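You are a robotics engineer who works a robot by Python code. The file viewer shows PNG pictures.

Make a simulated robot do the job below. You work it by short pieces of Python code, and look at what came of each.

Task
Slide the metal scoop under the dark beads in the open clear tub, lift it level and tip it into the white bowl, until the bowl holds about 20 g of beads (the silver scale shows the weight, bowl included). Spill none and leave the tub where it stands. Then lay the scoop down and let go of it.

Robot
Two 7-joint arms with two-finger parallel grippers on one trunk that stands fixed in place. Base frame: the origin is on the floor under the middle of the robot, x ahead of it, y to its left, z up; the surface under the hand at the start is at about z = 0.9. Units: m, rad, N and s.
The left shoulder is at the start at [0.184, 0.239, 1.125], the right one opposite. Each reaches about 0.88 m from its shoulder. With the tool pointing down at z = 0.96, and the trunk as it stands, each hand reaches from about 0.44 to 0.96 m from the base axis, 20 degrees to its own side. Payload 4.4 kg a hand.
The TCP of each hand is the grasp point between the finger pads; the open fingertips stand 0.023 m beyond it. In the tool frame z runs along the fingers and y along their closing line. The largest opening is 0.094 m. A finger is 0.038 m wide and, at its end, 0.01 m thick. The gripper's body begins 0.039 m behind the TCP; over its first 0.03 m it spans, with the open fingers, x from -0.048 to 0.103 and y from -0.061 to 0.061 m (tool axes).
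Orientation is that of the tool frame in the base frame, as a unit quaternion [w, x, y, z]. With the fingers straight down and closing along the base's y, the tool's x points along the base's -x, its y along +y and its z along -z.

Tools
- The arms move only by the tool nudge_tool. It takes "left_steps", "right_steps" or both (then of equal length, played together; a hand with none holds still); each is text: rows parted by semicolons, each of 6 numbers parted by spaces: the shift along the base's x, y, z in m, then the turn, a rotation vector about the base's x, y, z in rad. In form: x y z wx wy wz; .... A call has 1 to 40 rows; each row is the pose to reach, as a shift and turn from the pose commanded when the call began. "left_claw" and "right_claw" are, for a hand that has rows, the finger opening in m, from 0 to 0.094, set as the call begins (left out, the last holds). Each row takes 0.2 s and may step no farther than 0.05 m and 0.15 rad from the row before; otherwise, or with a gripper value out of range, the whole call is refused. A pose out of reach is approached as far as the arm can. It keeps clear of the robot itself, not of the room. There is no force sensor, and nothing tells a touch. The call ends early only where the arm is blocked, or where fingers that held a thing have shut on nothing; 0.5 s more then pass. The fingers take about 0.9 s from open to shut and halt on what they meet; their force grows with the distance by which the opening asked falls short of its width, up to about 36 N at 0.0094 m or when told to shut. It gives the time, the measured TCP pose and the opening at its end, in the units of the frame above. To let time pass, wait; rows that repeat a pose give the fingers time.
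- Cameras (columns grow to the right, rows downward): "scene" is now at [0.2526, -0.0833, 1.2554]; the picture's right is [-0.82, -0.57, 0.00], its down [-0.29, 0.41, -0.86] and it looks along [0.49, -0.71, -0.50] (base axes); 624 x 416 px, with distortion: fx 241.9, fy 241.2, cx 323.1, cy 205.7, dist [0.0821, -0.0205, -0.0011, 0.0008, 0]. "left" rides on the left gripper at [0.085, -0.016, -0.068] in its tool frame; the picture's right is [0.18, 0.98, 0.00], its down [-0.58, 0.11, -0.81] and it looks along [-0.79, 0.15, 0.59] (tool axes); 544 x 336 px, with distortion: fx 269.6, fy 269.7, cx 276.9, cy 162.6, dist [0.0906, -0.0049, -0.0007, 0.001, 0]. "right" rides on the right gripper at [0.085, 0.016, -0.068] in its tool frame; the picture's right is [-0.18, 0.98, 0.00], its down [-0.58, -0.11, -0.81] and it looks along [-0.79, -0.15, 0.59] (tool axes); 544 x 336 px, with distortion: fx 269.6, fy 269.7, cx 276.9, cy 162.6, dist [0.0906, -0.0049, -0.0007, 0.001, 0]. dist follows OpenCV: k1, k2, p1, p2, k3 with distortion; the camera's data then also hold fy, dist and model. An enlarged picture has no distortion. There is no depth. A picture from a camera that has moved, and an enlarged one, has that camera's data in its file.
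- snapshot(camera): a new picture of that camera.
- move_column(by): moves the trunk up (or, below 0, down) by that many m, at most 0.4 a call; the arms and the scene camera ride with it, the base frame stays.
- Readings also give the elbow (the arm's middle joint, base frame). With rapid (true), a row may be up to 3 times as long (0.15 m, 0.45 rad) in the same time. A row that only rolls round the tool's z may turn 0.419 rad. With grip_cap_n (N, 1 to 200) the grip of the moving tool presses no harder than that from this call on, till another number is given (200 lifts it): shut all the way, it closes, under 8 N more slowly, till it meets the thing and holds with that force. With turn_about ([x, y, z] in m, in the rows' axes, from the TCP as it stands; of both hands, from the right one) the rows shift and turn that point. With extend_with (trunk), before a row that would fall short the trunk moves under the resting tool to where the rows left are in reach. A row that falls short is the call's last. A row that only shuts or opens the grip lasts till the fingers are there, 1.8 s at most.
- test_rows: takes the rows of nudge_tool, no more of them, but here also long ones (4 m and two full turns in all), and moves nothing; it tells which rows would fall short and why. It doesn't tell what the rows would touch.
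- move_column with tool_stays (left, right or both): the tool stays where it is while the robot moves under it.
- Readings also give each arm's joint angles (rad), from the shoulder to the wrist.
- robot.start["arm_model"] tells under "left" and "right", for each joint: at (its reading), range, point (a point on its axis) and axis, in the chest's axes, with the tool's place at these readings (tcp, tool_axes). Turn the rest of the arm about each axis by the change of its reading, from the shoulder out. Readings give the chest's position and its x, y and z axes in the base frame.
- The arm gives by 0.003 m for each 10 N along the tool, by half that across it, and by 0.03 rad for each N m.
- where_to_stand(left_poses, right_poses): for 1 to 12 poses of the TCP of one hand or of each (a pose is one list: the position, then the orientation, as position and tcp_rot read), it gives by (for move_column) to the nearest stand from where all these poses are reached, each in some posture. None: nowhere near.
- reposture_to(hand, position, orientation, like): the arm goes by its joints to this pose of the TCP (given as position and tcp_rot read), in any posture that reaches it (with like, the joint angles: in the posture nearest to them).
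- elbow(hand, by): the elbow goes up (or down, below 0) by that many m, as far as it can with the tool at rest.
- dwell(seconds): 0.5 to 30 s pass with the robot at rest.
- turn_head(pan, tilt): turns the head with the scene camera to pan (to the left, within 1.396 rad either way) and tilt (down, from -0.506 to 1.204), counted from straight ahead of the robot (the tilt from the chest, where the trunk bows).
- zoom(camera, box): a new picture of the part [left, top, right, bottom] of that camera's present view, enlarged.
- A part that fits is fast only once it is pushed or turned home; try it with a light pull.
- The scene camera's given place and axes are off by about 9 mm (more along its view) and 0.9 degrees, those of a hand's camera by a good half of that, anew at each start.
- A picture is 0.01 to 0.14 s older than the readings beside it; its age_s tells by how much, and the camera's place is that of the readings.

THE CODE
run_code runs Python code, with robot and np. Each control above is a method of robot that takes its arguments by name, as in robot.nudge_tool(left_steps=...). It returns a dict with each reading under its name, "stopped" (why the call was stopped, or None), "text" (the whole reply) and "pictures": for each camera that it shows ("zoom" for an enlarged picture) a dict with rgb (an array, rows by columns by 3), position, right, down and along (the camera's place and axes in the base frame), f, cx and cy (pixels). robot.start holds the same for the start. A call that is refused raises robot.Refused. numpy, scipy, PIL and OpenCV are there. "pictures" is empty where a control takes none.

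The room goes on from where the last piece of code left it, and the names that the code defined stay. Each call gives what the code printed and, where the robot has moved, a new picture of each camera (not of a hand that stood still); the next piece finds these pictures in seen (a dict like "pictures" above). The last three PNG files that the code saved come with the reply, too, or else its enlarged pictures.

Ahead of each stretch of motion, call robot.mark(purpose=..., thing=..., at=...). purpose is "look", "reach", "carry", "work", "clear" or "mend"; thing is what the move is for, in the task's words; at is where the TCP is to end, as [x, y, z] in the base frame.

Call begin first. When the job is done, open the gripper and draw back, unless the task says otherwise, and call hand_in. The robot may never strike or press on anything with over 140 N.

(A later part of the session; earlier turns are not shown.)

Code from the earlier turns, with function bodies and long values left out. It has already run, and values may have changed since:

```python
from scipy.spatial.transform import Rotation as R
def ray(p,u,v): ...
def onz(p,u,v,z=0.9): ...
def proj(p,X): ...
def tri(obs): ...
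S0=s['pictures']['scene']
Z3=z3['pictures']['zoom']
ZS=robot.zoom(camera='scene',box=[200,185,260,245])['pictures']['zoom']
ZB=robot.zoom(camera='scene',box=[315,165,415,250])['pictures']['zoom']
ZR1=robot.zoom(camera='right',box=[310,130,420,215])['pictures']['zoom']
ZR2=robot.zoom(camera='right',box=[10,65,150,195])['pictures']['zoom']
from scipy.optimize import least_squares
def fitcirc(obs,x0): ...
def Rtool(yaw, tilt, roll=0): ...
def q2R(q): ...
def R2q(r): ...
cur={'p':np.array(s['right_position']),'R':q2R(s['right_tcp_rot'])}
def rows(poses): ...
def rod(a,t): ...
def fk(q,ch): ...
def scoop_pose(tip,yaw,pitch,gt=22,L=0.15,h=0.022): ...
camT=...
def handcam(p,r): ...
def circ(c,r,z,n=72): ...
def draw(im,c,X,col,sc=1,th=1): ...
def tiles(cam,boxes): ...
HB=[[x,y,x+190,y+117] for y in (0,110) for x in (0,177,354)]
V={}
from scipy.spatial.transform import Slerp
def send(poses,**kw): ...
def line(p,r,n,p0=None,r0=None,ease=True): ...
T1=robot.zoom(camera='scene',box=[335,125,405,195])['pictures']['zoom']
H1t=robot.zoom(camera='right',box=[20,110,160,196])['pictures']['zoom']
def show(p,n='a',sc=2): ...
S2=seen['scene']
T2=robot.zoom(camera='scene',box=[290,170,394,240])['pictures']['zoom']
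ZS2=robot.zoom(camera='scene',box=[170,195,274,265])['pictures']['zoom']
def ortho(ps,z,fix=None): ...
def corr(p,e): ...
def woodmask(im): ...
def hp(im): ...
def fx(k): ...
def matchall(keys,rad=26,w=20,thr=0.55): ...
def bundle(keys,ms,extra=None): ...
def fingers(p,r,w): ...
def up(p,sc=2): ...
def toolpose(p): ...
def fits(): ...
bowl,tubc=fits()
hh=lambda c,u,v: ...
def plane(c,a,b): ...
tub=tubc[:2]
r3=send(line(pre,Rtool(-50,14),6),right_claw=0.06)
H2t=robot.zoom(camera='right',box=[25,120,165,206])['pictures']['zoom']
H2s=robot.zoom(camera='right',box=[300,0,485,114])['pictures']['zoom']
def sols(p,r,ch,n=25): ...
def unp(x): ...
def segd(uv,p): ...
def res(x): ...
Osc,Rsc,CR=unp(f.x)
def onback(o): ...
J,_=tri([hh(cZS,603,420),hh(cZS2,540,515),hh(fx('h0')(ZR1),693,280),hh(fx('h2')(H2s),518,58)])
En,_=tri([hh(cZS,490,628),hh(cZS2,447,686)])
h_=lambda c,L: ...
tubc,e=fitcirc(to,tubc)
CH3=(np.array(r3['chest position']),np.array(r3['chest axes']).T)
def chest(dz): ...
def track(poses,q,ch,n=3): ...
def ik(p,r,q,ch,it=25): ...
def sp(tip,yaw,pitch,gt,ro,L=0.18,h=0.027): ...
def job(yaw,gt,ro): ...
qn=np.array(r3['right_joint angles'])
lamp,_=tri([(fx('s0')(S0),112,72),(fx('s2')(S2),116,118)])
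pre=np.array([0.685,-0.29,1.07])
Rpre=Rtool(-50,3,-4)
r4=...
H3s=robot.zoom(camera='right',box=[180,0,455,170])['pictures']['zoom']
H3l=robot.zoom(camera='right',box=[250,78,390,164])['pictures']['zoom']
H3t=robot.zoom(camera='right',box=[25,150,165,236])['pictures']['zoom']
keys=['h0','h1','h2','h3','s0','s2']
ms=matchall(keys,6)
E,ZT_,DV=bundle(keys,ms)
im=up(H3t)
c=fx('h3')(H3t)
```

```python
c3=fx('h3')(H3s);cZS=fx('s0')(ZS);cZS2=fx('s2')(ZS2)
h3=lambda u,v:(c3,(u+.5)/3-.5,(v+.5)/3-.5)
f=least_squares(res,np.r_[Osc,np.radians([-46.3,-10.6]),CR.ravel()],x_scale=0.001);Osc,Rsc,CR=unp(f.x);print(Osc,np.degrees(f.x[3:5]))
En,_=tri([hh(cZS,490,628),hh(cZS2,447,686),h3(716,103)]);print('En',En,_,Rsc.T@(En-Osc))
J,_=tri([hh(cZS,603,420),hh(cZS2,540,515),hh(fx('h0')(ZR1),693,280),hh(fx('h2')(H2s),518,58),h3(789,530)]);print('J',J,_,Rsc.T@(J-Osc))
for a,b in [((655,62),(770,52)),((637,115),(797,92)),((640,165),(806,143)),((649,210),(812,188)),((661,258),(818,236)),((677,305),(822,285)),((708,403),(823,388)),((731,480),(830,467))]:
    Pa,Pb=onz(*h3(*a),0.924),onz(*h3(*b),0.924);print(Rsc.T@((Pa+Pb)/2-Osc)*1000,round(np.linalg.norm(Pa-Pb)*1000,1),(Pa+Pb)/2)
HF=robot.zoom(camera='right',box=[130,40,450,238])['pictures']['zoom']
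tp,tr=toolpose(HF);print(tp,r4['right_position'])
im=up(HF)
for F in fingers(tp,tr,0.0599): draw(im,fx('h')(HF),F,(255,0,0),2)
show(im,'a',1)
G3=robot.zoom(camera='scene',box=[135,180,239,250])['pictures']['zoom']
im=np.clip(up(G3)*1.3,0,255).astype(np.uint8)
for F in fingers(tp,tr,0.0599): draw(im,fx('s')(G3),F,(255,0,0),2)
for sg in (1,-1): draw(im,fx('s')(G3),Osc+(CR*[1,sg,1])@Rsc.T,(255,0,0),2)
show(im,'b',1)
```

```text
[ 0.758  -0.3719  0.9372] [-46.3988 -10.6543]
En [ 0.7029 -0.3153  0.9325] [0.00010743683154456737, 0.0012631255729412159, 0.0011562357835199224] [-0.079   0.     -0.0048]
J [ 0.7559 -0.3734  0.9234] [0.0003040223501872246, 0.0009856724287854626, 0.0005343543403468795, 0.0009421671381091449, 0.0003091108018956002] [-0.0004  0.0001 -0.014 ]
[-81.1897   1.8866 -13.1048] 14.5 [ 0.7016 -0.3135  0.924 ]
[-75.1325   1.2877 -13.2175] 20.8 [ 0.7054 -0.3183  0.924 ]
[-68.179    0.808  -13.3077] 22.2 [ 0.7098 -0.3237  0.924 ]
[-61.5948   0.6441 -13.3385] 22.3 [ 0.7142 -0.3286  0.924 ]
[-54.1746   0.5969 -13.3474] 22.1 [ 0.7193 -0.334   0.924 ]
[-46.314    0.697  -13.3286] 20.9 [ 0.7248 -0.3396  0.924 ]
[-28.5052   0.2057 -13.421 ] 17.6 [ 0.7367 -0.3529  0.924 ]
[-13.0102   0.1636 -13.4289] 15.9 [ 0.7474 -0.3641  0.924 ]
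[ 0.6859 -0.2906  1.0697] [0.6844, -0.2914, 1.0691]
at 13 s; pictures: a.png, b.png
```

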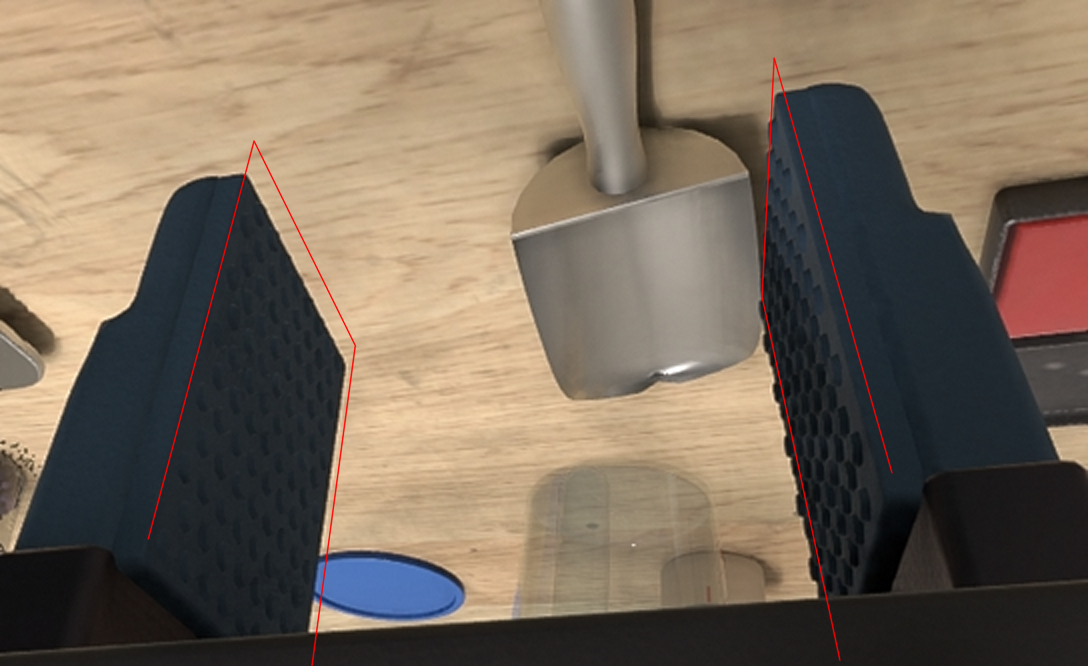

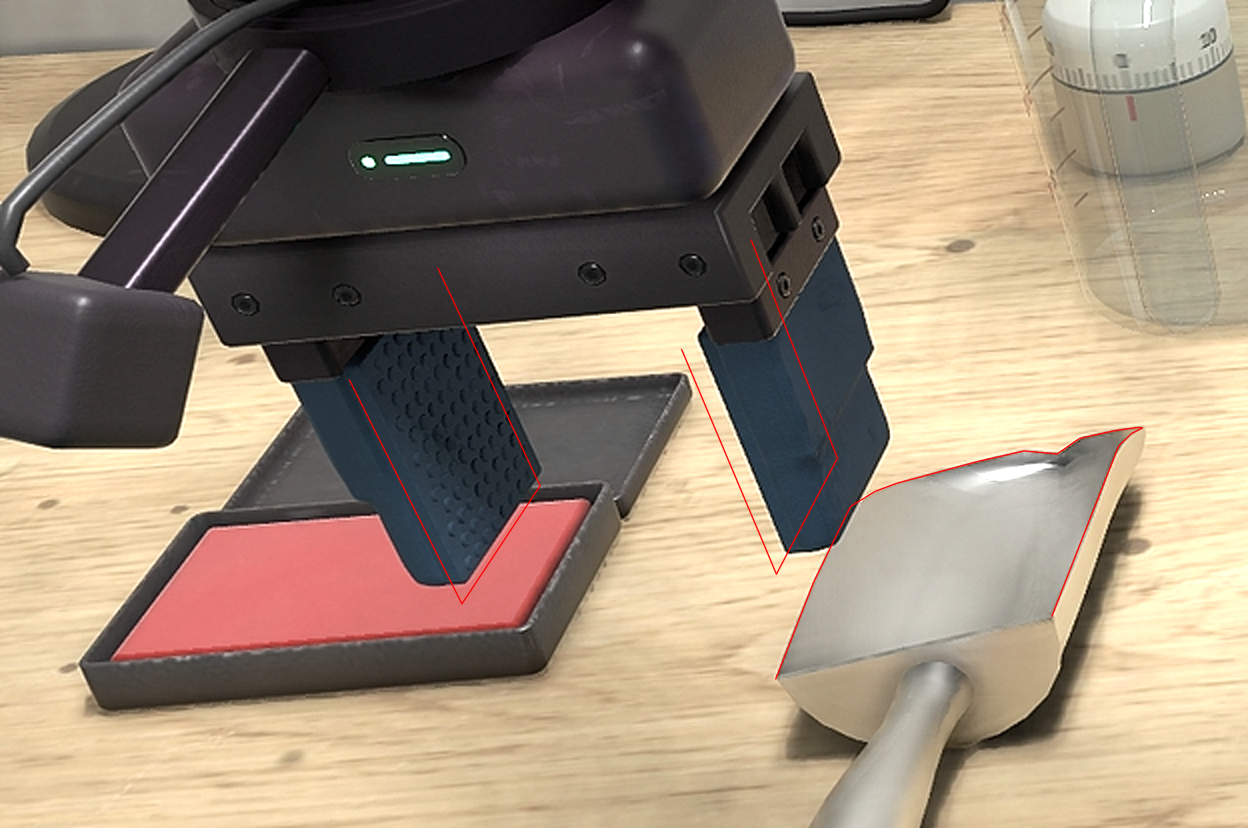

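```python
tp=np.array([0.685,-0.291,1.0694]);cG=fx('s')(G3);cF=fx('h')(HF)
n=plane(cF,(245,612),(1088,563))
for uv in [(207,347),(480,323),(757,302)]:
    o,d=ray(*hh(cG,*uv));X=o+d*((cF['position']-o)@n)/(d@n);print('body',tr.inv().apply(X-tp))
for a,b in [((467,582),(778,94)),((787,552),(245,175)),((541,472),(763,305))]:
    X,_=tri([hh(cG,*a),hh(cF,*b)]);print('tip',tr.inv().apply(X-tp),_)
def ony0(o):
    o_,d=ray(*o);t=((Osc-o_)@Rsc[:,1])/(d@Rsc[:,1]);return Rsc.T@(o_+d*t-Osc)*1000
for o in [hh(cZS,497,625),hh(cZS,553,506),hh(cZS2,452,683),hh(cZS2,505,578),hh(fx('h0')(ZR1),817,228),hh(fx('h0')(ZR1),693,280)]: print(ony0(o))
```

```text
body [ 0.0118  0.0572 -0.0357]
body [ 0.0074  0.0109 -0.0329]
body [ 0.0079 -0.0399 -0.0323]
tip [0.0149 0.0309 0.0208] [0.00041152384705879063, 0.0004115238470588498]
tip [ 0.0158 -0.031   0.0201] [0.00018166734515972287, 0.00018166734515980964]
tip [-0.0205  0.0307  0.0211] [0.0007491037644910664, 0.0007491037644909849]
[-76.5147   0.      -6.1556]
[-36.6228   0.      -9.2304]
[-74.2433   0.      -6.7723]
[-31.1304  -0.     -10.8276]
[-30.8687   0.      -9.9988]
[ -0.7481   0.     -13.4156]
at 13 s; pictures: none, as the robot has not moved
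```

```python
def go(poses,**kw):
    t=robot.test_rows(right_steps=rows(poses))['text']
    if not t.startswith('every row'): print('NOT SENT:',t);return None
    r=send(poses,**kw)
    if 'out of reach' in r['text'] or r['stopped']: print(r['text'])
    return r
RS=R.from_matrix(Rsc)
gp=Osc+Rsc@np.array([-0.059,0,0.0025]);gR=RS*Rtool(0,30)
print(gp)
p0,r0=cur['p'].copy(),cur['R'];sl=Slerp([0,1],R.concatenate([r0,gR]))
ctrl=gp-0.06*gR.apply([0,0,1])
P=[]
for u in [0.08,0.2,0.35,0.5,0.64,0.77,0.88,0.96,1.0]:
    P.append(((1-u)**2*p0+2*u*(1-u)*ctrl+u*u*gp,sl(min(1,u/0.77))))
robot.mark(purpose='reach',thing='metal scoop',at=list(gp))
r5=go(P,right_claw=0.038)
G5=robot.zoom(camera='scene',box=[150,195,254,265])['pictures']['zoom']
```

```text
[ 0.7177 -0.3289  0.9397]
t 15.6 stopped None pos [ 0.7182 -0.328   0.9403] err [0.0005 0.0009 0.0006] rot err [-0.0009  0.0032 -0.0017] w 0.0378 q [1.381, 0.923, -1.508, 1.363, 1.037, -1.396, 1.637]
at 16 s; pictures: scene, right, 088_zoom.png
```

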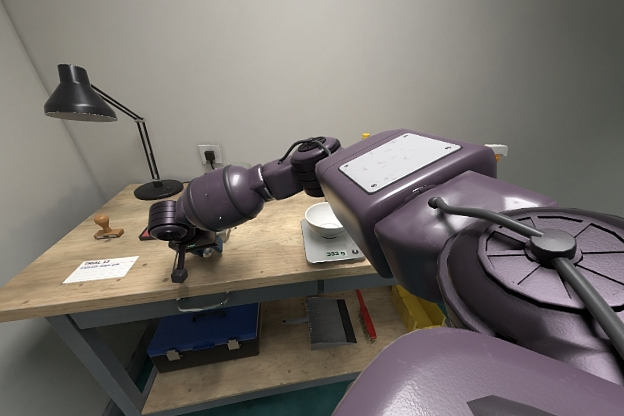

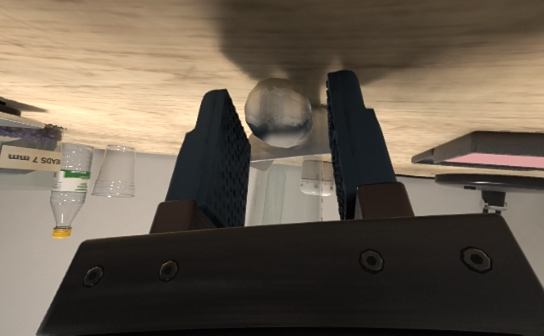

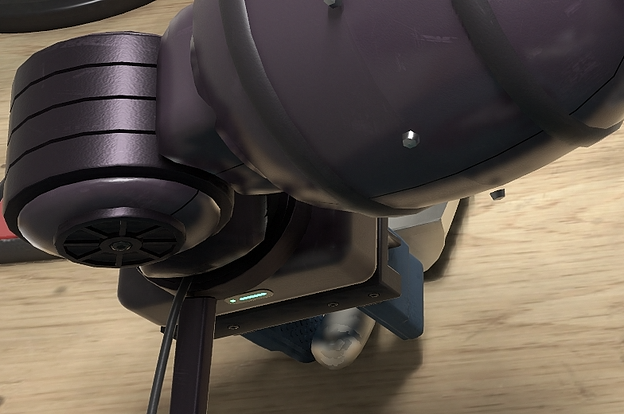

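```python
V['h5']=tiles('right',HB)
H5t=robot.zoom(camera='right',box=[0,100,146,190])['pictures']['zoom']
H5f=robot.zoom(camera='right',box=[170,55,400,197])['pictures']['zoom']
im=up(H5t);c=fx('h')(H5t);draw(im,c,circ(tubc,tubc[3],tubc[2]),(255,0,0),2);draw(im,c,circ(tubc,0.049,ZT_),(255,0,0),2);show(im,'c',1)
robot.mark(purpose='reach',thing='metal scoop',at=list(gp))
r6=send([(gp,gR)],right_claw=0.0)
H6f=robot.zoom(camera='right',box=[170,55,400,197])['pictures']['zoom']
show(H5f,'a');show(H6f,'b')
```

```text
t 16.3 stopped None pos [ 0.7183 -0.3279  0.9403] err [0.0006 0.001  0.0006] rot err [ 0.0009  0.0025 -0.0013] w 0.0215 q [1.381, 0.923, -1.508, 1.363, 1.037, -1.396, 1.637]
at 16 s; pictures: scene, right, c.png, a.png, b.png
```

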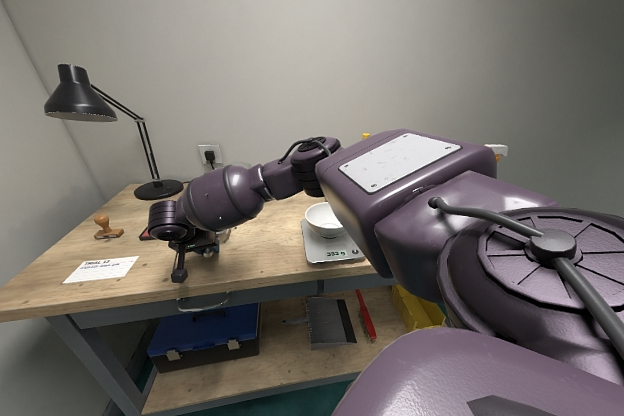

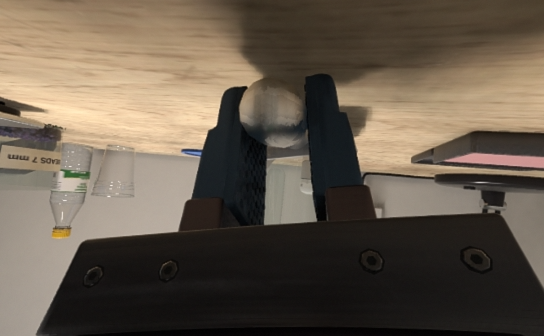

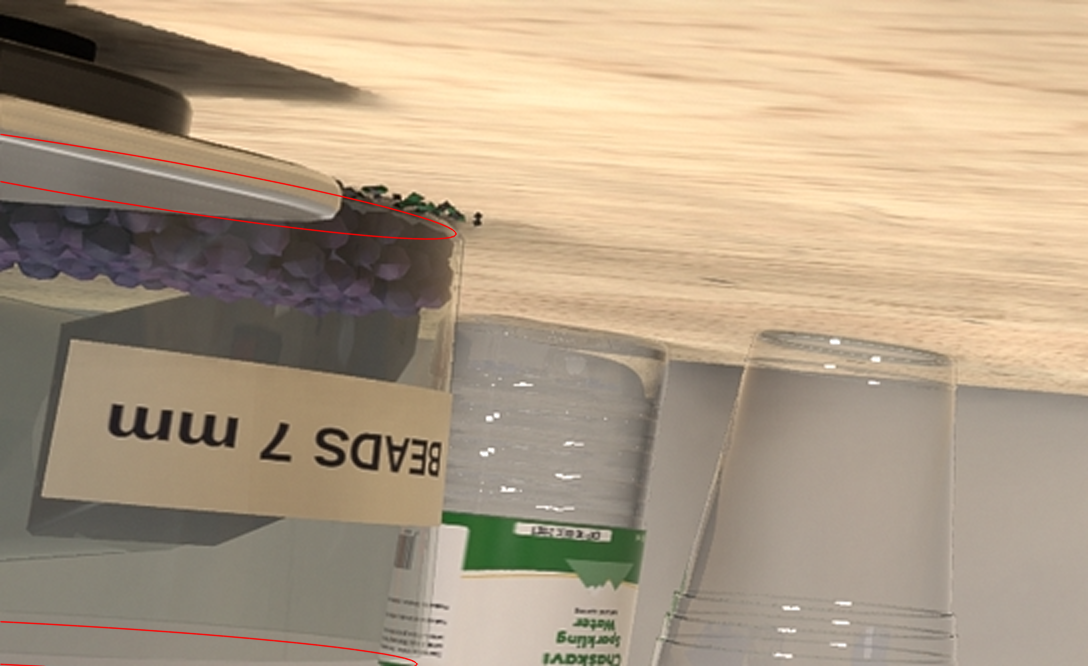

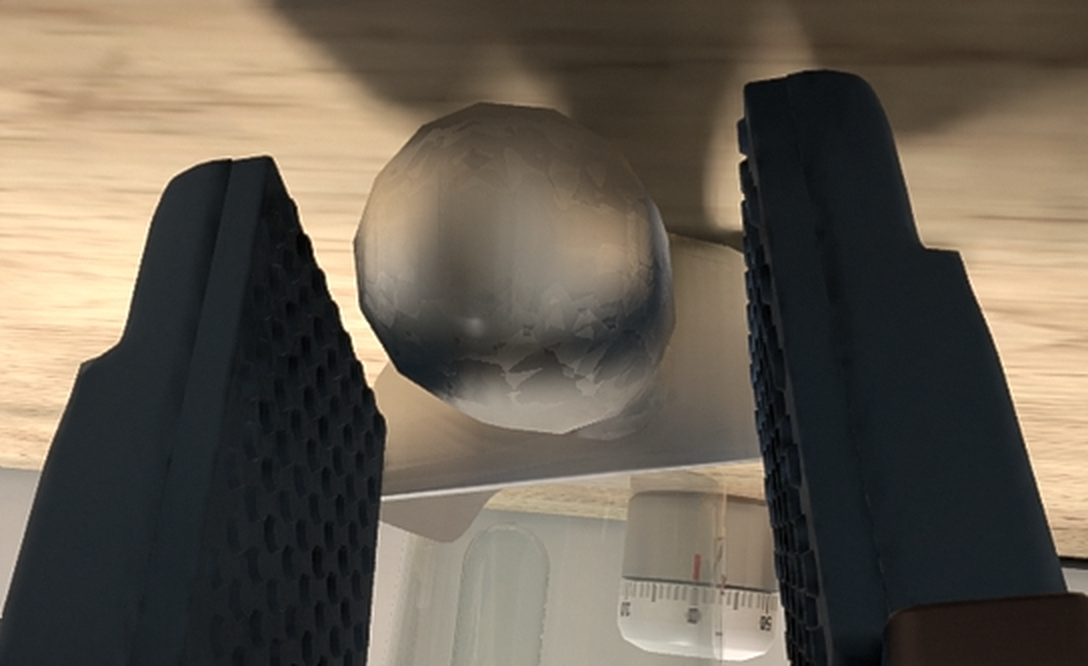

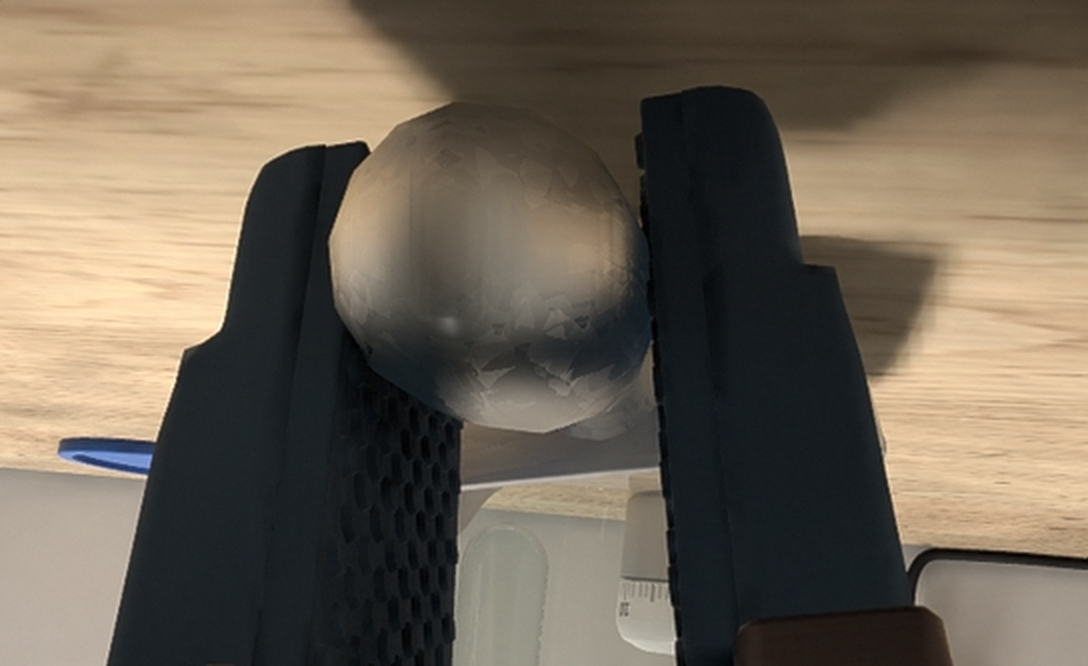

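```python
import shutil
print(shutil.which('gcc'),shutil.which('cc'))
cT1=fx('s0')(T1);cT2=fx('s2')(T2);cR2=fx('h0')(ZR2);c2=fx('h2')(H2t);c1=fx('h1')(H1t)
to=h_(cT1,[(380,435),(793,462),(567,516),(592,381)])+h_(cT2,[(418,215),(773,222),(587,295),(608,143)])+h_(cR2,[(232,385),(562,364),(320,320)])+h_(c2,[(143,480),(535,440),(300,413),(460,630)])+h_(c1,[(230,492),(574,440)])+h_(fx('h3')(H3t),[(130,490),(465,495)])
tubc,e=fitcirc(to,tubc);print(tubc,e)
bowl,_=fitcirc(h_(fx('s0')(ZB),[(316,212),(360,148),(450,114),(570,102),(700,118),(820,160),(886,245),(800,327),(630,351),(480,328),(370,283)])+h_(cT2,[(191,530),(480,376),(775,535),(470,688)])+[(fx('h0')(Z3),u,v) for u,v in [(152,90),(240,26),(360,90),(374,135),(295,198)]],bowl);print(bowl)
def surf(nx=40,na=25):
    xs=np.r_[np.linspace(0,0.1,nx//2,endpoint=False),np.linspace(0.1,0.1295,nx//2)];out=[]
    for x in xs:
        a=np.interp(x,[0,.042,.08],[.035,.0367,.0372]);sc=np.interp(x,[.106,.1164,.1252,.1295],[1,.956,.85,.78])
        yr=np.interp(x,CR[:,0],CR[:,1]);zr=np.interp(x,CR[:,0],CR[:,2]);am=np.arctan2(yr/a,-zr/.0332)
        t=np.linspace(-am,am,na);out.append(np.stack([0*t+x,a*sc*np.sin(t),-.0332*sc*np.cos(t)],1))
    return np.array(out)
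SF=surf().reshape(-1,3);TIP=np.array([0.1298,0,-0.0267])
ZF=ZT_+0.0017;ZRIM=tubc[2]
Rin=lambda z:0.0472+(z-ZF)*(0.0532-0.0472)/(ZRIM-ZF)
def room(pit,z,S=None):
    X=R.from_euler('y',pit,degrees=True).apply((SF if S is None else S)-TIP)+[0,0,z];low=X[:,2].min();X=X[X[:,2]<ZRIM+0.001]
    if len(X)==0: return -1,1,low
    w=np.sqrt(Rin(X[:,2])**2-X[:,1]**2);return (-w-X[:,0]).max(),(w-X[:,0]).min(),low
for z in (0.908,0.915,0.925,0.94,0.96,0.98,0.995):
    print(z,' '.join('%d:[%.0f,%.0f]'%(p,*(np.array(room(p,z)[:2])*1000)) for p in (70,65,60,55,50,45,40,35,30,25,20,15,10,5) if room(p,z)[0]<room(p,z)[1]))
GT=np.array([-0.059,0,0.003]);GR=Rtool(0,30)
def TP(tip,yaw,pit,roll=0):
    Rs=R.from_euler('ZYX',[yaw,pit,roll],degrees=True);return np.array(tip)+Rs.apply(GT-TIP),Rs*GR
def TT(f,z,pit,yaw=22,side=0):
    c,s_=np.cos(np.radians(yaw)),np.sin(np.radians(yaw));return TP([tubc[0]+f*c-side*s_,tubc[1]+f*s_+side*c,z],yaw,pit)
for yaw in (15,22,30):
    P=[(gp+[-0.02,0,0.12],gR)]+[TT(*a,yaw) for a in [(-0.02,1.01,45),(-0.015,0.96,60),(-0.014,0.925,68),(-0.008,0.908,68),(0.036,0.908,47),(0.044,0.96,26),(0.048,1.0,3),(0.04,1.03,-8)]]+[TP([*bowl[:2],1.03],yaw,-8),TP([*bowl[:2],0.97],yaw,35)]
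    print(yaw,robot.test_rows(right_steps=rows(P))['text'])
```

```text
None None
[ 0.5712 -0.7635  0.9915  0.0542] [ 0.7  0.1 -0.2 -0.5  0.2  0.2 -0.  -0.5 -0.4 -0.3  1.   0.4 -0.5 -0.4
 -0.3  0.1 -0.3 -0.6 -0. ]
[ 0.5019 -0.5994  0.9896  0.0739]
0.908 70:[-16,27] 65:[-7,31] 60:[2,34] 55:[12,36] 50:[26,38] 45:[40,40]
0.915 70:[-18,28] 65:[-11,31] 60:[-3,34] 55:[7,37] 50:[19,39] 45:[33,41]
0.925 70:[-23,29] 65:[-16,32] 60:[-8,35] 55:[1,38] 50:[10,40] 45:[22,42] 40:[35,43]
0.94 70:[-28,30] 65:[-22,34] 60:[-17,37] 55:[-11,39] 50:[-3,42] 45:[8,43] 40:[16,45] 35:[32,46]
0.96 70:[-35,33] 65:[-32,36] 60:[-28,39] 55:[-25,41] 50:[-19,43] 45:[-13,45] 40:[-7,47] 35:[4,48] 30:[15,49] 25:[31,49]
0.98 70:[-43,42] 65:[-42,43] 60:[-40,44] 55:[-38,46] 50:[-35,47] 45:[-32,48] 40:[-29,49] 35:[-25,50] 30:[-20,50] 25:[-14,51] 20:[-4,51] 15:[16,52] 10:[51,52]
0.995 70:[-1000,1000] 65:[-1000,1000] 60:[-1000,1000] 55:[-1000,1000] 50:[-1000,1000] 45:[-1000,1000] 40:[-1000,1000] 35:[-1000,1000] 30:[-1000,1000] 25:[-1000,1000] 20:[-1000,1000] 15:[-1000,1000] 10:[-35,67] 5:[-8,63]
15 every row is in reach
22 every row is in reach
30 every row is in reach
at 16 s; pictures: scene
```

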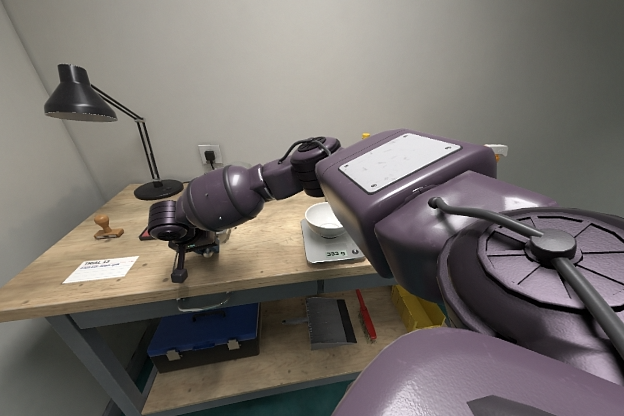

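```python
from scipy.interpolate import PchipInterpolator as PI
YAW=25
fy=np.array([np.cos(np.radians(YAW)),np.sin(np.radians(YAW))])
tip0=Osc+Rsc@TIP-[0,0,0.0005];ent=np.r_[tubc[:2]-0.012*fy,1.008]
K=np.array([[*tip0,-46.4,0,-10.65],[*(tip0+[-0.002,0.001,0.03]),-46.4,0,-10.65],[0.815,-0.485,1.01,-41,3,-7],[0.70,-0.61,1.055,-12,16,-1],[0.585,-0.74,1.04,18,38,0],[*ent,YAW,48,0]])
pi=PI([0,2,5,11,17,21],K)
us=np.arange(1,22.);us[0]=0.7;us[-2]=20.3
P=[TP(k[:3],*k[3:]) for k in pi(us)]
def steps(P):
    Q=[(cur['p'],cur['R'])]+P
    return np.array([[np.linalg.norm(b[0]-a[0]),(b[1]*a[1].inv()).magnitude()] for a,b in zip(Q[:-1],Q[1:])])
print(steps(P).T)
robot.mark(purpose='carry',thing='metal scoop',at=list(P[-1][0]))
r7=go(P)
G7=robot.zoom(camera='scene',box=[305,128,409,198])['pictures']['zoom']
H7f=robot.zoom(camera='right',box=[170,55,400,197])['pictures']['zoom']
show(G7,'a');show(H7f,'b')
```

```text
[[0.0091 0.021  0.0265 0.0361 0.0332 0.0337 0.0433 0.0495 0.052  0.0507
  0.0457 0.0444 0.0464 0.0443 0.0386 0.0302 0.0196 0.0128 0.0106 0.0103
  0.0051]
 [0.0001 0.     0.0209 0.0484 0.055  0.0638 0.0834 0.0967 0.1037 0.1049
  0.1007 0.1059 0.1181 0.1216 0.1165 0.1028 0.0809 0.065  0.0587 0.0633
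  0.0275]]
Traceback (most recent call last):
  File "code29", line 15, in <module>
    r7=go(P)
  File "code26", line 5, in go
    r=send(poses,**kw)
  File "code9", line 5, in send
    r=robot.nudge_tool(right_steps=rows(poses),**kw)
Refused: row 9 steps farther than a row can; nothing moved
at 16 s; pictures: scene
```

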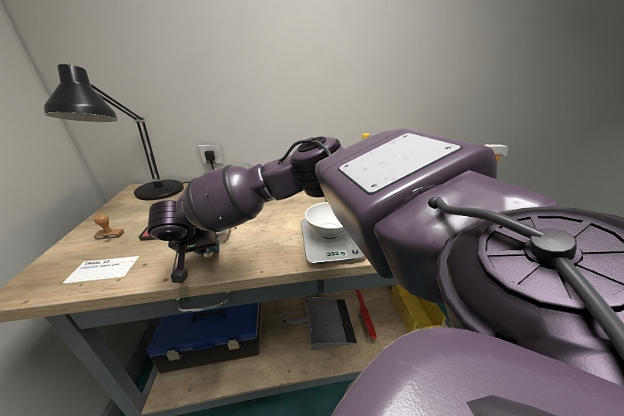

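```python
pi=PI([0,2,5,12,18,21],K)
P=[TP(k[:3],*k[3:]) for k in pi(us)]
print(steps(P).max(0))
robot.mark(purpose='carry',thing='metal scoop',at=list(P[-1][0]))
r7=go(P)
G7=robot.zoom(camera='scene',box=[305,128,409,198])['pictures']['zoom']
H7f=robot.zoom(camera='right',box=[170,55,400,197])['pictures']['zoom']
show(G7,'a');show(H7f,'b')
```

```text
[0.0447 0.1186]
t 18.4 stopped stopped in row 8 (right hand): the held thing left the tool; the commanded pose is now the measured one pos [ 0.6262 -0.4172  1.0848] err [ 0.1604  0.3954 -0.0834] rot err [-0.1151 -0.7438 -0.9203] w 0.0 q [1.429, 1.459, -1.384, 1.829, 1.267, -1.307, 1.311]
t: 18.4
left_position: [0.4711, 0.308, 1.2563]
left_tcp_rot: [0.0, -0.001, 1.0, 0.0]
left_width: 0.094
left_joint angles: [1.325, 1.499, -0.691, 2.11, -1.211, 1.854, -2.131]
left_elbow: [0.2679, 0.569, 1.3127]
right_position: [0.6262, -0.4172, 1.0848]
right_tcp_rot: [0.185, 0.261, 0.943, -0.089]
right_width: 0.0
right_joint angles: [1.429, 1.459, -1.384, 1.829, 1.267, -1.307, 1.311]
right_elbow: [0.2907, -0.559, 1.3006]
right joints allow a turn about the tool's z of: [1.745, -4.363]
trunk travel left (down, up): [-0.24, 0.148]
chest position: [0.0621, 0.0001, 1.2324]
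chest axes: [[0.9927, -0.0002, -0.1204], [0.0002, 1.0, -0.0004], [0.1204, 0.0004, 0.9927]]
head pan, tilt: [-0.963, 0.529]
stopped in row 8 (right hand): the held thing left the tool; the commanded pose is now the measured one
at 18 s; pictures: scene, right, a.png, b.png
```

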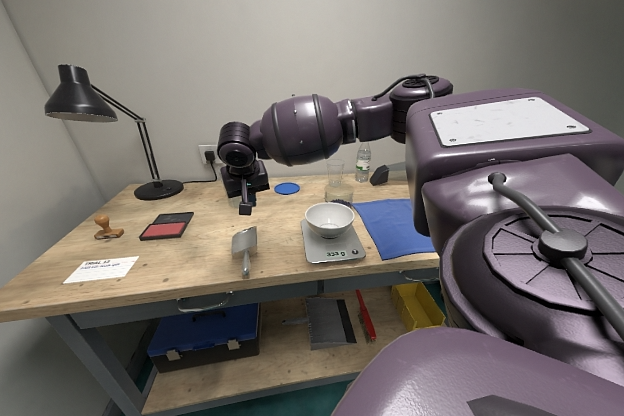

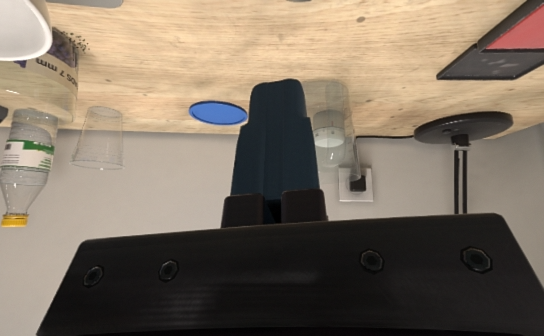

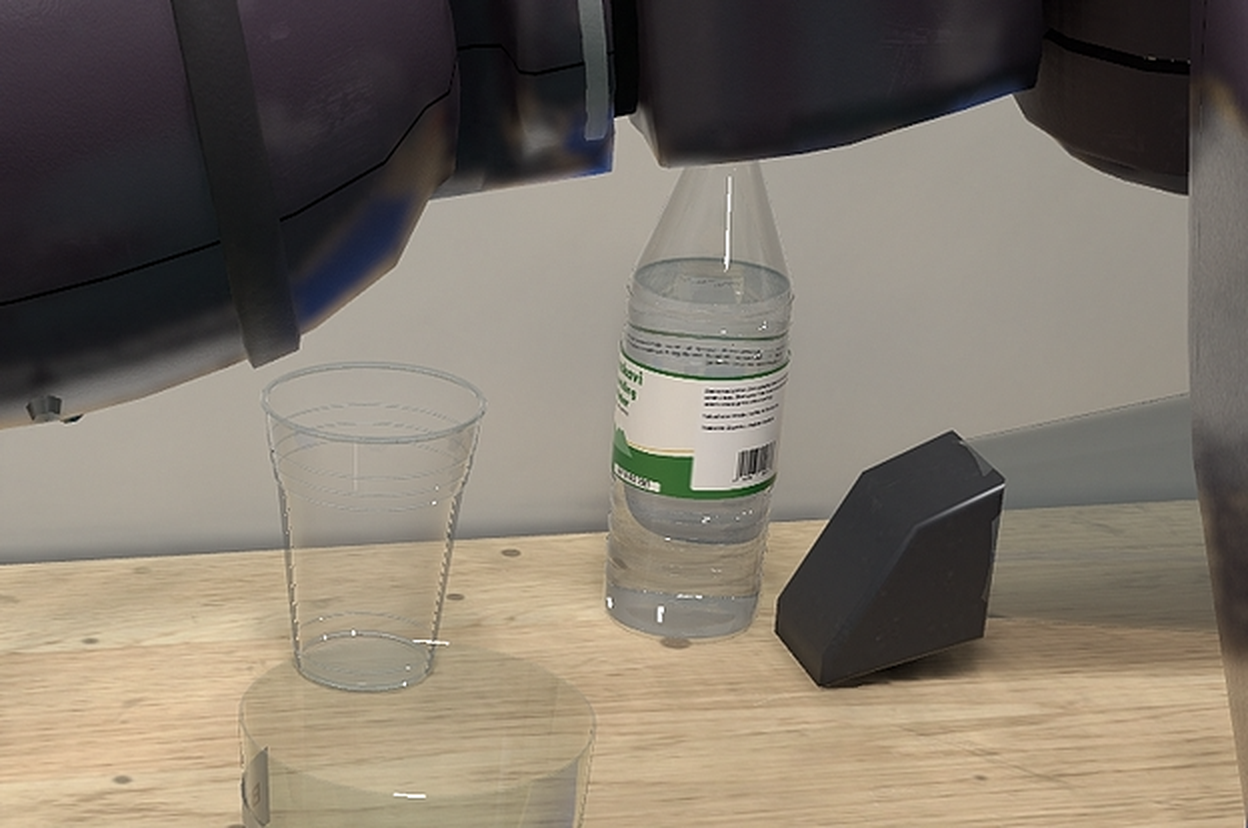

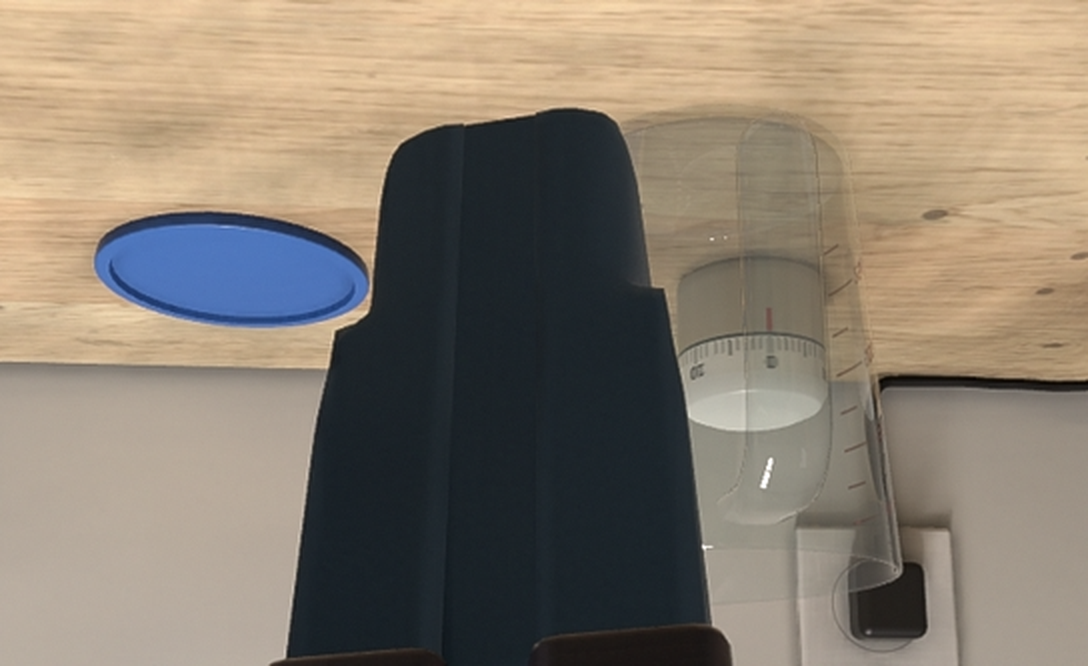

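```python
cur['p']=np.array(r7['right_position']);cur['R']=q2R(r7['right_tcp_rot'])
V['h7']=tiles('right',HB)
V['s7']=tiles('scene',[[x,y,x+130,y+87] for y in (150,215) for x in (70,180,290)])
H7t=robot.zoom(camera='right',box=[0,20,180,131])['pictures']['zoom']
Z7=robot.zoom(camera='scene',box=[195,218,299,288])['pictures']['zoom']
keys=['h0','h1','h2','h3','h7','s0','s2','s7']
ms=matchall(keys,6);E,ZT_,DV=bundle(keys,ms);print(E,ZT_,DV['h7'],DV['s7'])
show(Z7,'a')
im=up(H7t);c=fx('h7')(H7t);draw(im,c,circ(tubc,tubc[3],tubc[2]),(255,0,0),2);draw(im,c,circ(tubc,0.049,ZT_),(255,0,0),2);show(im,'b',1)
```

```text
h0 h1 131 | h0 h2 110 | h0 h3 91 | h0 h7 91 | h0 s0 178 | h0 s2 177 | h0 s7 128 | h1 h2 132 | h1 h3 67 | h1 h7 98 | h1 s0 173 | h1 s2 161 | h1 s7 130 | h2 h3 68 | h2 h7 47 | h2 s0 128 | h2 s2 126 | h2 s7 97 | h3 h7 24 | h3 s0 97 | h3 s2 91 | h3 s7 60 | h7 s0 153 | h7 s2 153 | h7 s7 166 | s0 s2 346 | s0 s7 287 | s2 s7 322 | 
median mm 0.08814294635772768 sd [0.0012 0.0015 0.0013 0.0007 0.0022 0.0013 0.002  0.0016 0.0024 0.0009
 0.0023 0.0015 0.0018]
{'h': array([-0.0034,  0.0022,  0.0056, -0.0046, -0.0068, -0.0063]), 's': array([-0.0054, -0.0055,  0.0047,  0.0037, -0.0065, -0.0152])} 0.9067565590579522 [ 0.0002 -0.001   0.0002 -0.0007  0.0001 -0.0003] [-0.0002  0.0003  0.0004  0.     -0.0004 -0.0001]
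at 19 s; pictures: a.png, b.png
```

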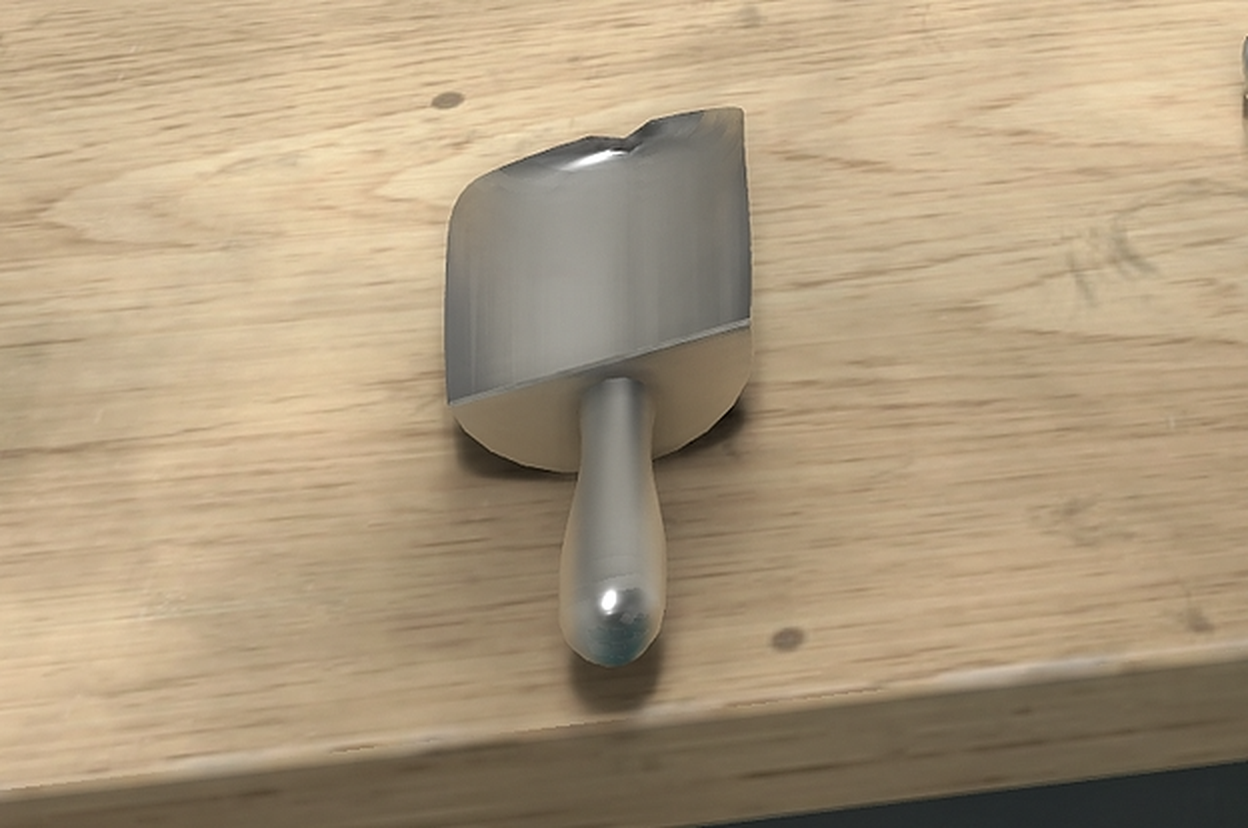

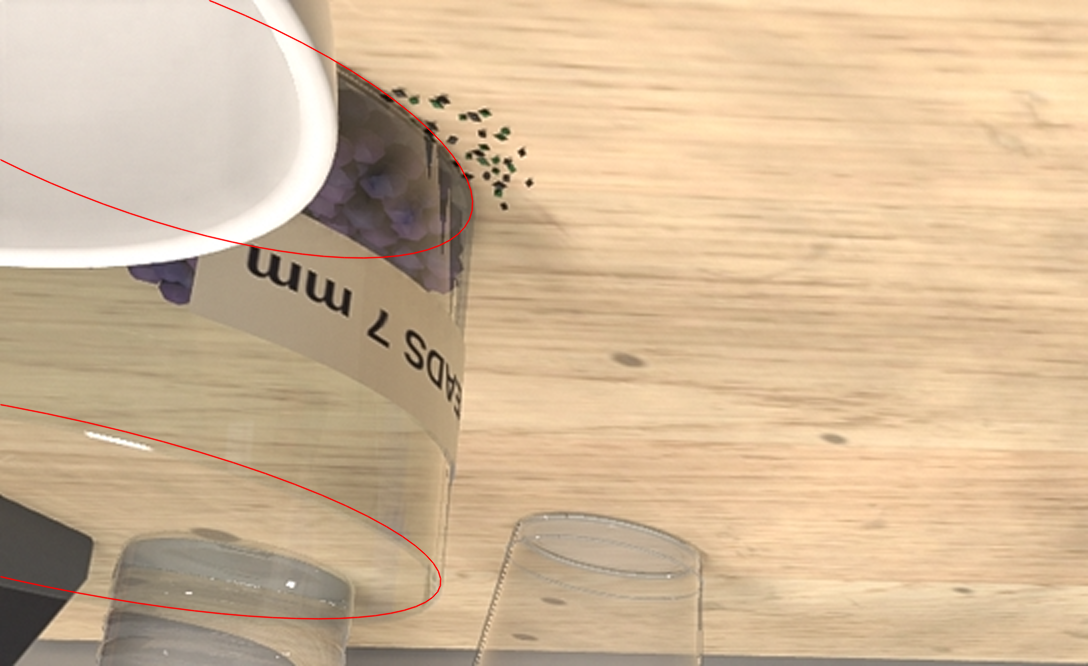

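```python
HF0=robot.zoom(camera='right',box=[110,30,470,252])['pictures']['zoom']
camN={'position':np.array([0.085,0.016,-0.0683]),'right':camT['right'],'down':camT['down'],'along':camT['along']}
FO=[(HF0,.0938,[((160,202),1,-1),((897,92),1,1),((272,365),-1,-1)]),(HF,.0599,[((245,175),1,-1),((778,94),1,1),((345,368),-1,-1)]),(H5f,.0378,[((271,156),1,-1),((744,83),1,1),((385,425),-1,-1)])]
def cornerfit(e):
    def rr(x):
        out=[]
        for p,w,L in FO:
            c=corr({**{k:p[k] for k in ('f','cx','cy')},**camN},e)
            for uv,sx,sy in L: out+=list((proj(c,[x[0]+sx*x[3],x[1]+sy*(w/2+x[4]),x[2]])[0]+.5)*2-.5-uv)
        return out
    f=least_squares(rr,[0,0,.022,.018,0],x_scale=1e-3,xtol=1e-14,ftol=1e-14,method='lm');return f.x,np.std(f.fun)
print(cornerfit(E['h']))
x0_,_=cornerfit(E['h']);e0_=E['h'].copy();Jc=np.array([(cornerfit(e0_+1e-3*np.eye(6)[i])[0]-x0_)/1e-3 for i in range(6)]).T
extra=lambda e,dv,z:((x0_+Jc@(e['h']-e0_))[:3]-[0,0,0.022])/np.array([0.0007,0.0004,0.001])
E,ZT_,DV=bundle(keys,ms,extra);print(E,ZT_,cornerfit(E['h']))
c7=fx('s7')(Z7)
L7=[(449,402),(445,300),(448,228),(459,196),(476,177),(540,151),(592,136)];R7=[(751,318),(748,215),(744,112),(738,107),(700,111),(651,119)];N7=(627,138)
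def outline_res(c,O_,Rm,Lp,Rp,n,sc=2):
    r=[]
    for sg,P_ in ((1,Lp),(-1,Rp)):
        uv=(proj(c,O_+(CR*[1,sg,1])@Rm.T)+.5)*sc-.5
        for i,q in enumerate(P_):
            if q is None: continue
            r+=list((uv[0]-q) if i==0 else (uv[-2]-q) if i==len(P_)-1 else segd(uv,np.array(q,float)))
    if n: r+=list(uv[-1]-n)
    return np.array(r)
f=least_squares(lambda x:np.r_[outline_res(c7,x[:3],R.from_euler('ZYX',[x[3],0,x[4]]).as_matrix(),L7,R7,N7)/2,(x[2]-ZT_-0.0328)/0.0003],[0.65,-0.37,0.937,-0.5,-0.18],x_scale=1e-3)
O2=f.x[:3];yaw2,roll2=np.degrees(f.x[3:]);print(O2,yaw2,roll2,np.std(f.fun))
print('edge',onz(*hh(c7,0,795),ZT_),onz(*hh(c7,1240,645),ZT_))
show(Z7,'a',0.3)
```

```text
(array([-0.0034, -0.0021,  0.0207,  0.0183,  0.0009]), np.float64(1.4650494402331276))

median mm 0.08907818385053834 sd [0.0005 0.0008 0.0007 0.0007 0.0019 0.0012 0.0013 0.0009 0.0014 0.0009
 0.0019 0.0013 0.001 ]
{'h': array([-0.0019, -0.0004,  0.0038, -0.0046, -0.0073, -0.0059]), 's': array([-0.0057, -0.0024,  0.0001,  0.0037, -0.0059, -0.0148])} 0.9037224982729472 (array([-0.0007, -0.0002,  0.0217,  0.0183,  0.0009]), np.float64(1.4912501093114177))
[ 0.633  -0.3852  0.9365] -38.796512428968335 -7.93881262080164 0.5010505439099819
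edge [ 0.6578 -0.2437  0.9037] [ 0.4762 -0.4282  0.9037]
at 19 s; pictures: a.png
```

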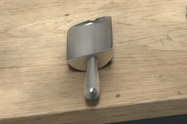

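```python
def sp2(tip,yaw,pitch,gt,ro): return sp(tip,yaw,pitch,gt,ro,0.151,0.021)
def job2(yaw,yl,yb,gt,ro):
    f=lambda y:np.array([np.cos(np.radians(y)),np.sin(np.radians(y))])
    return [(np.array([0.64,-0.36,0.93]),Rtool(-31,gt)),(np.array([0.6,-0.45,1.08]),Rtool(-10,gt))]+[sp2(tip,y,pit,gt,ro) for tip,y,pit in [([*(tub-0.01*f(yaw)),1.005],yaw,35),([*(tub-0.01*f(yaw)),0.925],yaw,65),([*(tub+0.04*f(yaw)),0.91],yaw,45),([*(tub+0.045*f(yl)),1.02],yl,-5),([*bowl[:2],1.02],yb,-5),([*(bowl[:2]+0.02*f(yb)),0.965],yb,35)]]
for dz in (0.02,0.06,0.106):
    for gt,ro in ((0,0),(10,0),(10,-10)):
        for yaw in (30,45,60,75):
            o=track(job2(yaw,yaw,yaw,gt,ro),np.array([1.45,1.1,-1.4,1.5,1.4,-1.4,1.3]),chest(dz),5)
            print(dz,gt,ro,yaw,' '.join(('%.2f'%m if e<0.002 else 'X%.0f'%(e*1000)) for q,e,m,el in o),np.round(o[3][0],2),'q4min',round(min(a[0][3] for a in o),2))
```

```text
0.02 0 0 30 0.68 0.51 0.18 0.08 0.24 0.61 0.16 0.32 [ 1.94  1.52 -2.17  0.87  1.34 -1.93 -0.98] q4min 0.87
0.02 0 0 45 0.68 0.51 0.33 0.19 0.34 0.57 0.26 0.35 [ 1.9   1.62 -2.01  1.04  1.11 -1.82 -1.06] q4min 0.79
0.02 0 0 60 0.68 0.51 0.47 0.31 0.46 0.38 0.37 0.39 [ 1.78  1.71 -1.8   1.19  0.92 -1.7  -1.16] q4min 0.41
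0.02 0 0 75 0.68 0.51 0.61 0.47 0.61 X19 0.48 0.43 [ 1.56  1.78 -1.54  1.31  0.79 -1.53 -1.26] q4min 0.26
0.02 10 0 30 0.58 0.57 0.23 0.13 0.30 0.47 0.12 0.34 [ 1.96  1.58 -2.1   0.9   1.4  -1.88 -0.97] q4min 0.9
0.02 10 0 45 0.58 0.57 0.35 0.24 0.40 0.50 0.23 0.36 [ 1.9   1.66 -1.94  1.04  1.21 -1.77 -1.09] q4min 0.69
0.02 10 0 60 0.58 0.57 0.46 0.36 0.51 X10 0.36 0.40 [ 1.77  1.73 -1.74  1.17  1.05 -1.65 -1.21] q4min 0.29
0.02 10 0 75 0.58 0.57 0.57 0.52 0.64 X36 0.51 0.43 [ 1.57  1.8  -1.5   1.27  0.96 -1.49 -1.34] q4min 0.1
0.02 10 -10 30 0.58 0.57 0.44 0.19 0.39 0.50 0.08 0.33 [ 1.94  1.68 -1.99  1.09  1.23 -1.82 -0.93] q4min 1.09
0.02 10 -10 45 0.58 0.57 0.51 0.31 0.51 0.41 0.17 0.34 [ 1.8   1.75 -1.78  1.21  1.07 -1.7  -1.07] q4min 0.94
0.02 10 -10 60 0.58 0.57 0.62 0.47 0.66 0.50 0.53 0.31 [ 1.55  1.82 -1.48  1.31  0.96 -1.54 -1.21] q4min 0.55
0.02 10 -10 75 0.58 0.57 0.72 0.68 0.70 X19 0.53 0.41 [ 1.33  1.87 -1.27  1.38  0.92 -1.33 -1.33] q4min 0.28
0.06 0 0 30 0.78 0.60 0.29 0.14 0.30 0.70 0.31 0.27 [ 1.64  1.33 -2.1   0.64  1.41 -1.87 -1.03] q4min 0.64
0.06 0 0 45 0.78 0.60 0.41 0.26 0.41 0.55 0.40 0.30 [ 1.64  1.44 -1.97  0.87  1.19 -1.75 -1.06] q4min 0.65
0.06 0 0 60 0.78 0.60 0.54 0.38 0.53 X8 0.51 0.40 [ 1.58  1.54 -1.8   1.05  0.98 -1.63 -1.13] q4min 0.3
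0.06 0 0 75 0.78 0.60 0.66 0.52 0.66 X31 X141 X215 [ 1.44  1.62 -1.59  1.18  0.81 -1.48 -1.22] q4min 0.03
0.06 10 0 30 0.72 0.65 0.35 0.19 0.37 0.69 0.27 0.43 [ 1.67  1.4  -2.04  0.7   1.48 -1.81 -1.  ] q4min 0.7
0.06 10 0 45 0.72 0.65 0.44 0.31 0.46 0.48 0.53 0.29 [ 1.65  1.49 -1.91  0.89  1.28 -1.7  -1.08] q4min 0.55
0.06 10 0 60 0.72 0.65 0.54 0.43 0.57 X21 X154 X208 [ 1.57  1.57 -1.74  1.03  1.1  -1.57 -1.19] q4min 0.03
0.06 10 0 75 0.72 0.65 0.44 0.58 0.69 X48 X126 X205 [ 1.44  1.64 -1.55  1.15  0.97 -1.43 -1.31] q4min 0.03
0.06 10 -10 30 0.72 0.65 0.46 0.27 0.46 0.49 0.23 0.49 [ 1.69  1.51 -1.96  0.94  1.31 -1.74 -0.92] q4min 0.94
0.06 10 -10 45 0.72 0.65 0.58 0.39 0.58 0.71 0.59 0.34 [ 1.61  1.59 -1.79  1.08  1.12 -1.62 -1.04] q4min 0.81
0.06 10 -10 60 0.72 0.65 0.69 0.53 0.70 0.27 0.62 0.44 [ 1.46  1.66 -1.59  1.2   0.98 -1.48 -1.16] q4min 0.3
0.06 10 -10 75 0.72 0.65 0.71 0.71 0.85 X31 X141 X223 [ 1.28  1.72 -1.37  1.28  0.89 -1.3  -1.3 ] q4min 0.03
0.106 0 0 30 0.80 0.66 0.36 X11 X2 0.66 0.49 0.30 [ 1.31  1.09 -1.86  0.3   1.29 -1.84 -1.14] q4min 0.2
0.106 0 0 45 0.80 0.66 0.47 0.32 0.46 0.28 0.57 0.36 [ 1.35  1.19 -1.86  0.53  1.18 -1.68 -1.15] q4min 0.31
0.106 0 0 60 0.80 0.66 0.49 0.45 0.58 X26 0.73 0.44 [ 1.34  1.32 -1.75  0.8   0.99 -1.56 -1.15] q4min 0.09
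0.106 0 0 75 0.80 0.66 0.35 0.58 0.71 X49 0.71 0.54 [ 1.25  1.42 -1.57  0.98  0.8  -1.43 -1.22] q4min 0.08
0.106 10 0 30 0.85 0.77 0.42 X4 0.39 0.66 0.62 0.37 [ 1.33  1.12 -1.84  0.29  1.41 -1.78 -1.14] q4min 0.29
0.106 10 0 45 0.85 0.77 0.50 0.37 0.51 X5 0.65 0.43 [ 1.37  1.25 -1.82  0.59  1.29 -1.64 -1.15] q4min 0.29
0.106 10 0 60 0.85 0.77 0.29 0.50 0.62 X38 0.65 0.50 [ 1.34  1.36 -1.7   0.81  1.11 -1.51 -1.21] q4min 0.09
0.106 10 0 75 0.85 0.77 X10 0.63 0.73 X65 0.58 0.59 [ 1.25  1.44 -1.54  0.96  0.96 -1.38 -1.31] q4min 0.28
0.106 10 -10 30 0.85 0.77 0.54 0.33 0.51 0.90 0.65 0.43 [ 1.41  1.28 -1.89  0.67  1.35 -1.68 -0.98] q4min 0.67
0.106 10 -10 45 0.85 0.77 0.64 0.45 0.63 0.61 0.70 0.44 [ 1.37  1.39 -1.75  0.87  1.15 -1.55 -1.05] q4min 0.64
0.106 10 -10 60 0.85 0.77 0.69 0.59 0.75 X17 0.74 0.62 [ 1.28  1.47 -1.58  1.01  0.98 -1.42 -1.16] q4min 0.28
0.106 10 -10 75 0.85 0.77 0.49 0.75 0.87 X48 X127 X208 [ 1.14  1.53 -1.4   1.11  0.85 -1.26 -1.28] q4min 0.03
at 19 s; pictures: none, as the robot has not moved
```

```python
RS2=R.from_euler('ZYX',[yaw2,0,roll2],degrees=True)
pre=O2+RS2.apply([-0.055,0,0.085])
robot.mark(purpose='mend',thing='metal scoop',at=list(pre))
r8=go(line(pre,RS2*Rtool(0,0),6),right_claw=0.06)
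H8s=robot.zoom(camera='right',box=[120,0,464,212])['pictures']['zoom']
V['h8']=tiles('right',HB)
im=up(H8s,3);c=fx('h')(H8s)
for sg in (1,-1): draw(im,c,O2+RS2.apply(CR*[1,sg,1]),(255,0,0),3)
draw(im,c,O2+RS2.apply([[0,0,-.0136],[-.085,0,-.0055]]),(255,0,0),3)
show(im,'a',1)
```

```text
t 20.2 stopped None pos [ 0.5969 -0.3412  1.021 ] err [-0.0006  0.0004  0.0003] rot err [-0.0005 -0.0036  0.0072] w 0.06 q [1.377, 1.267, -1.375, 1.723, 1.585, -1.468, 1.424]
at 20 s; pictures: scene, right, a.png
```

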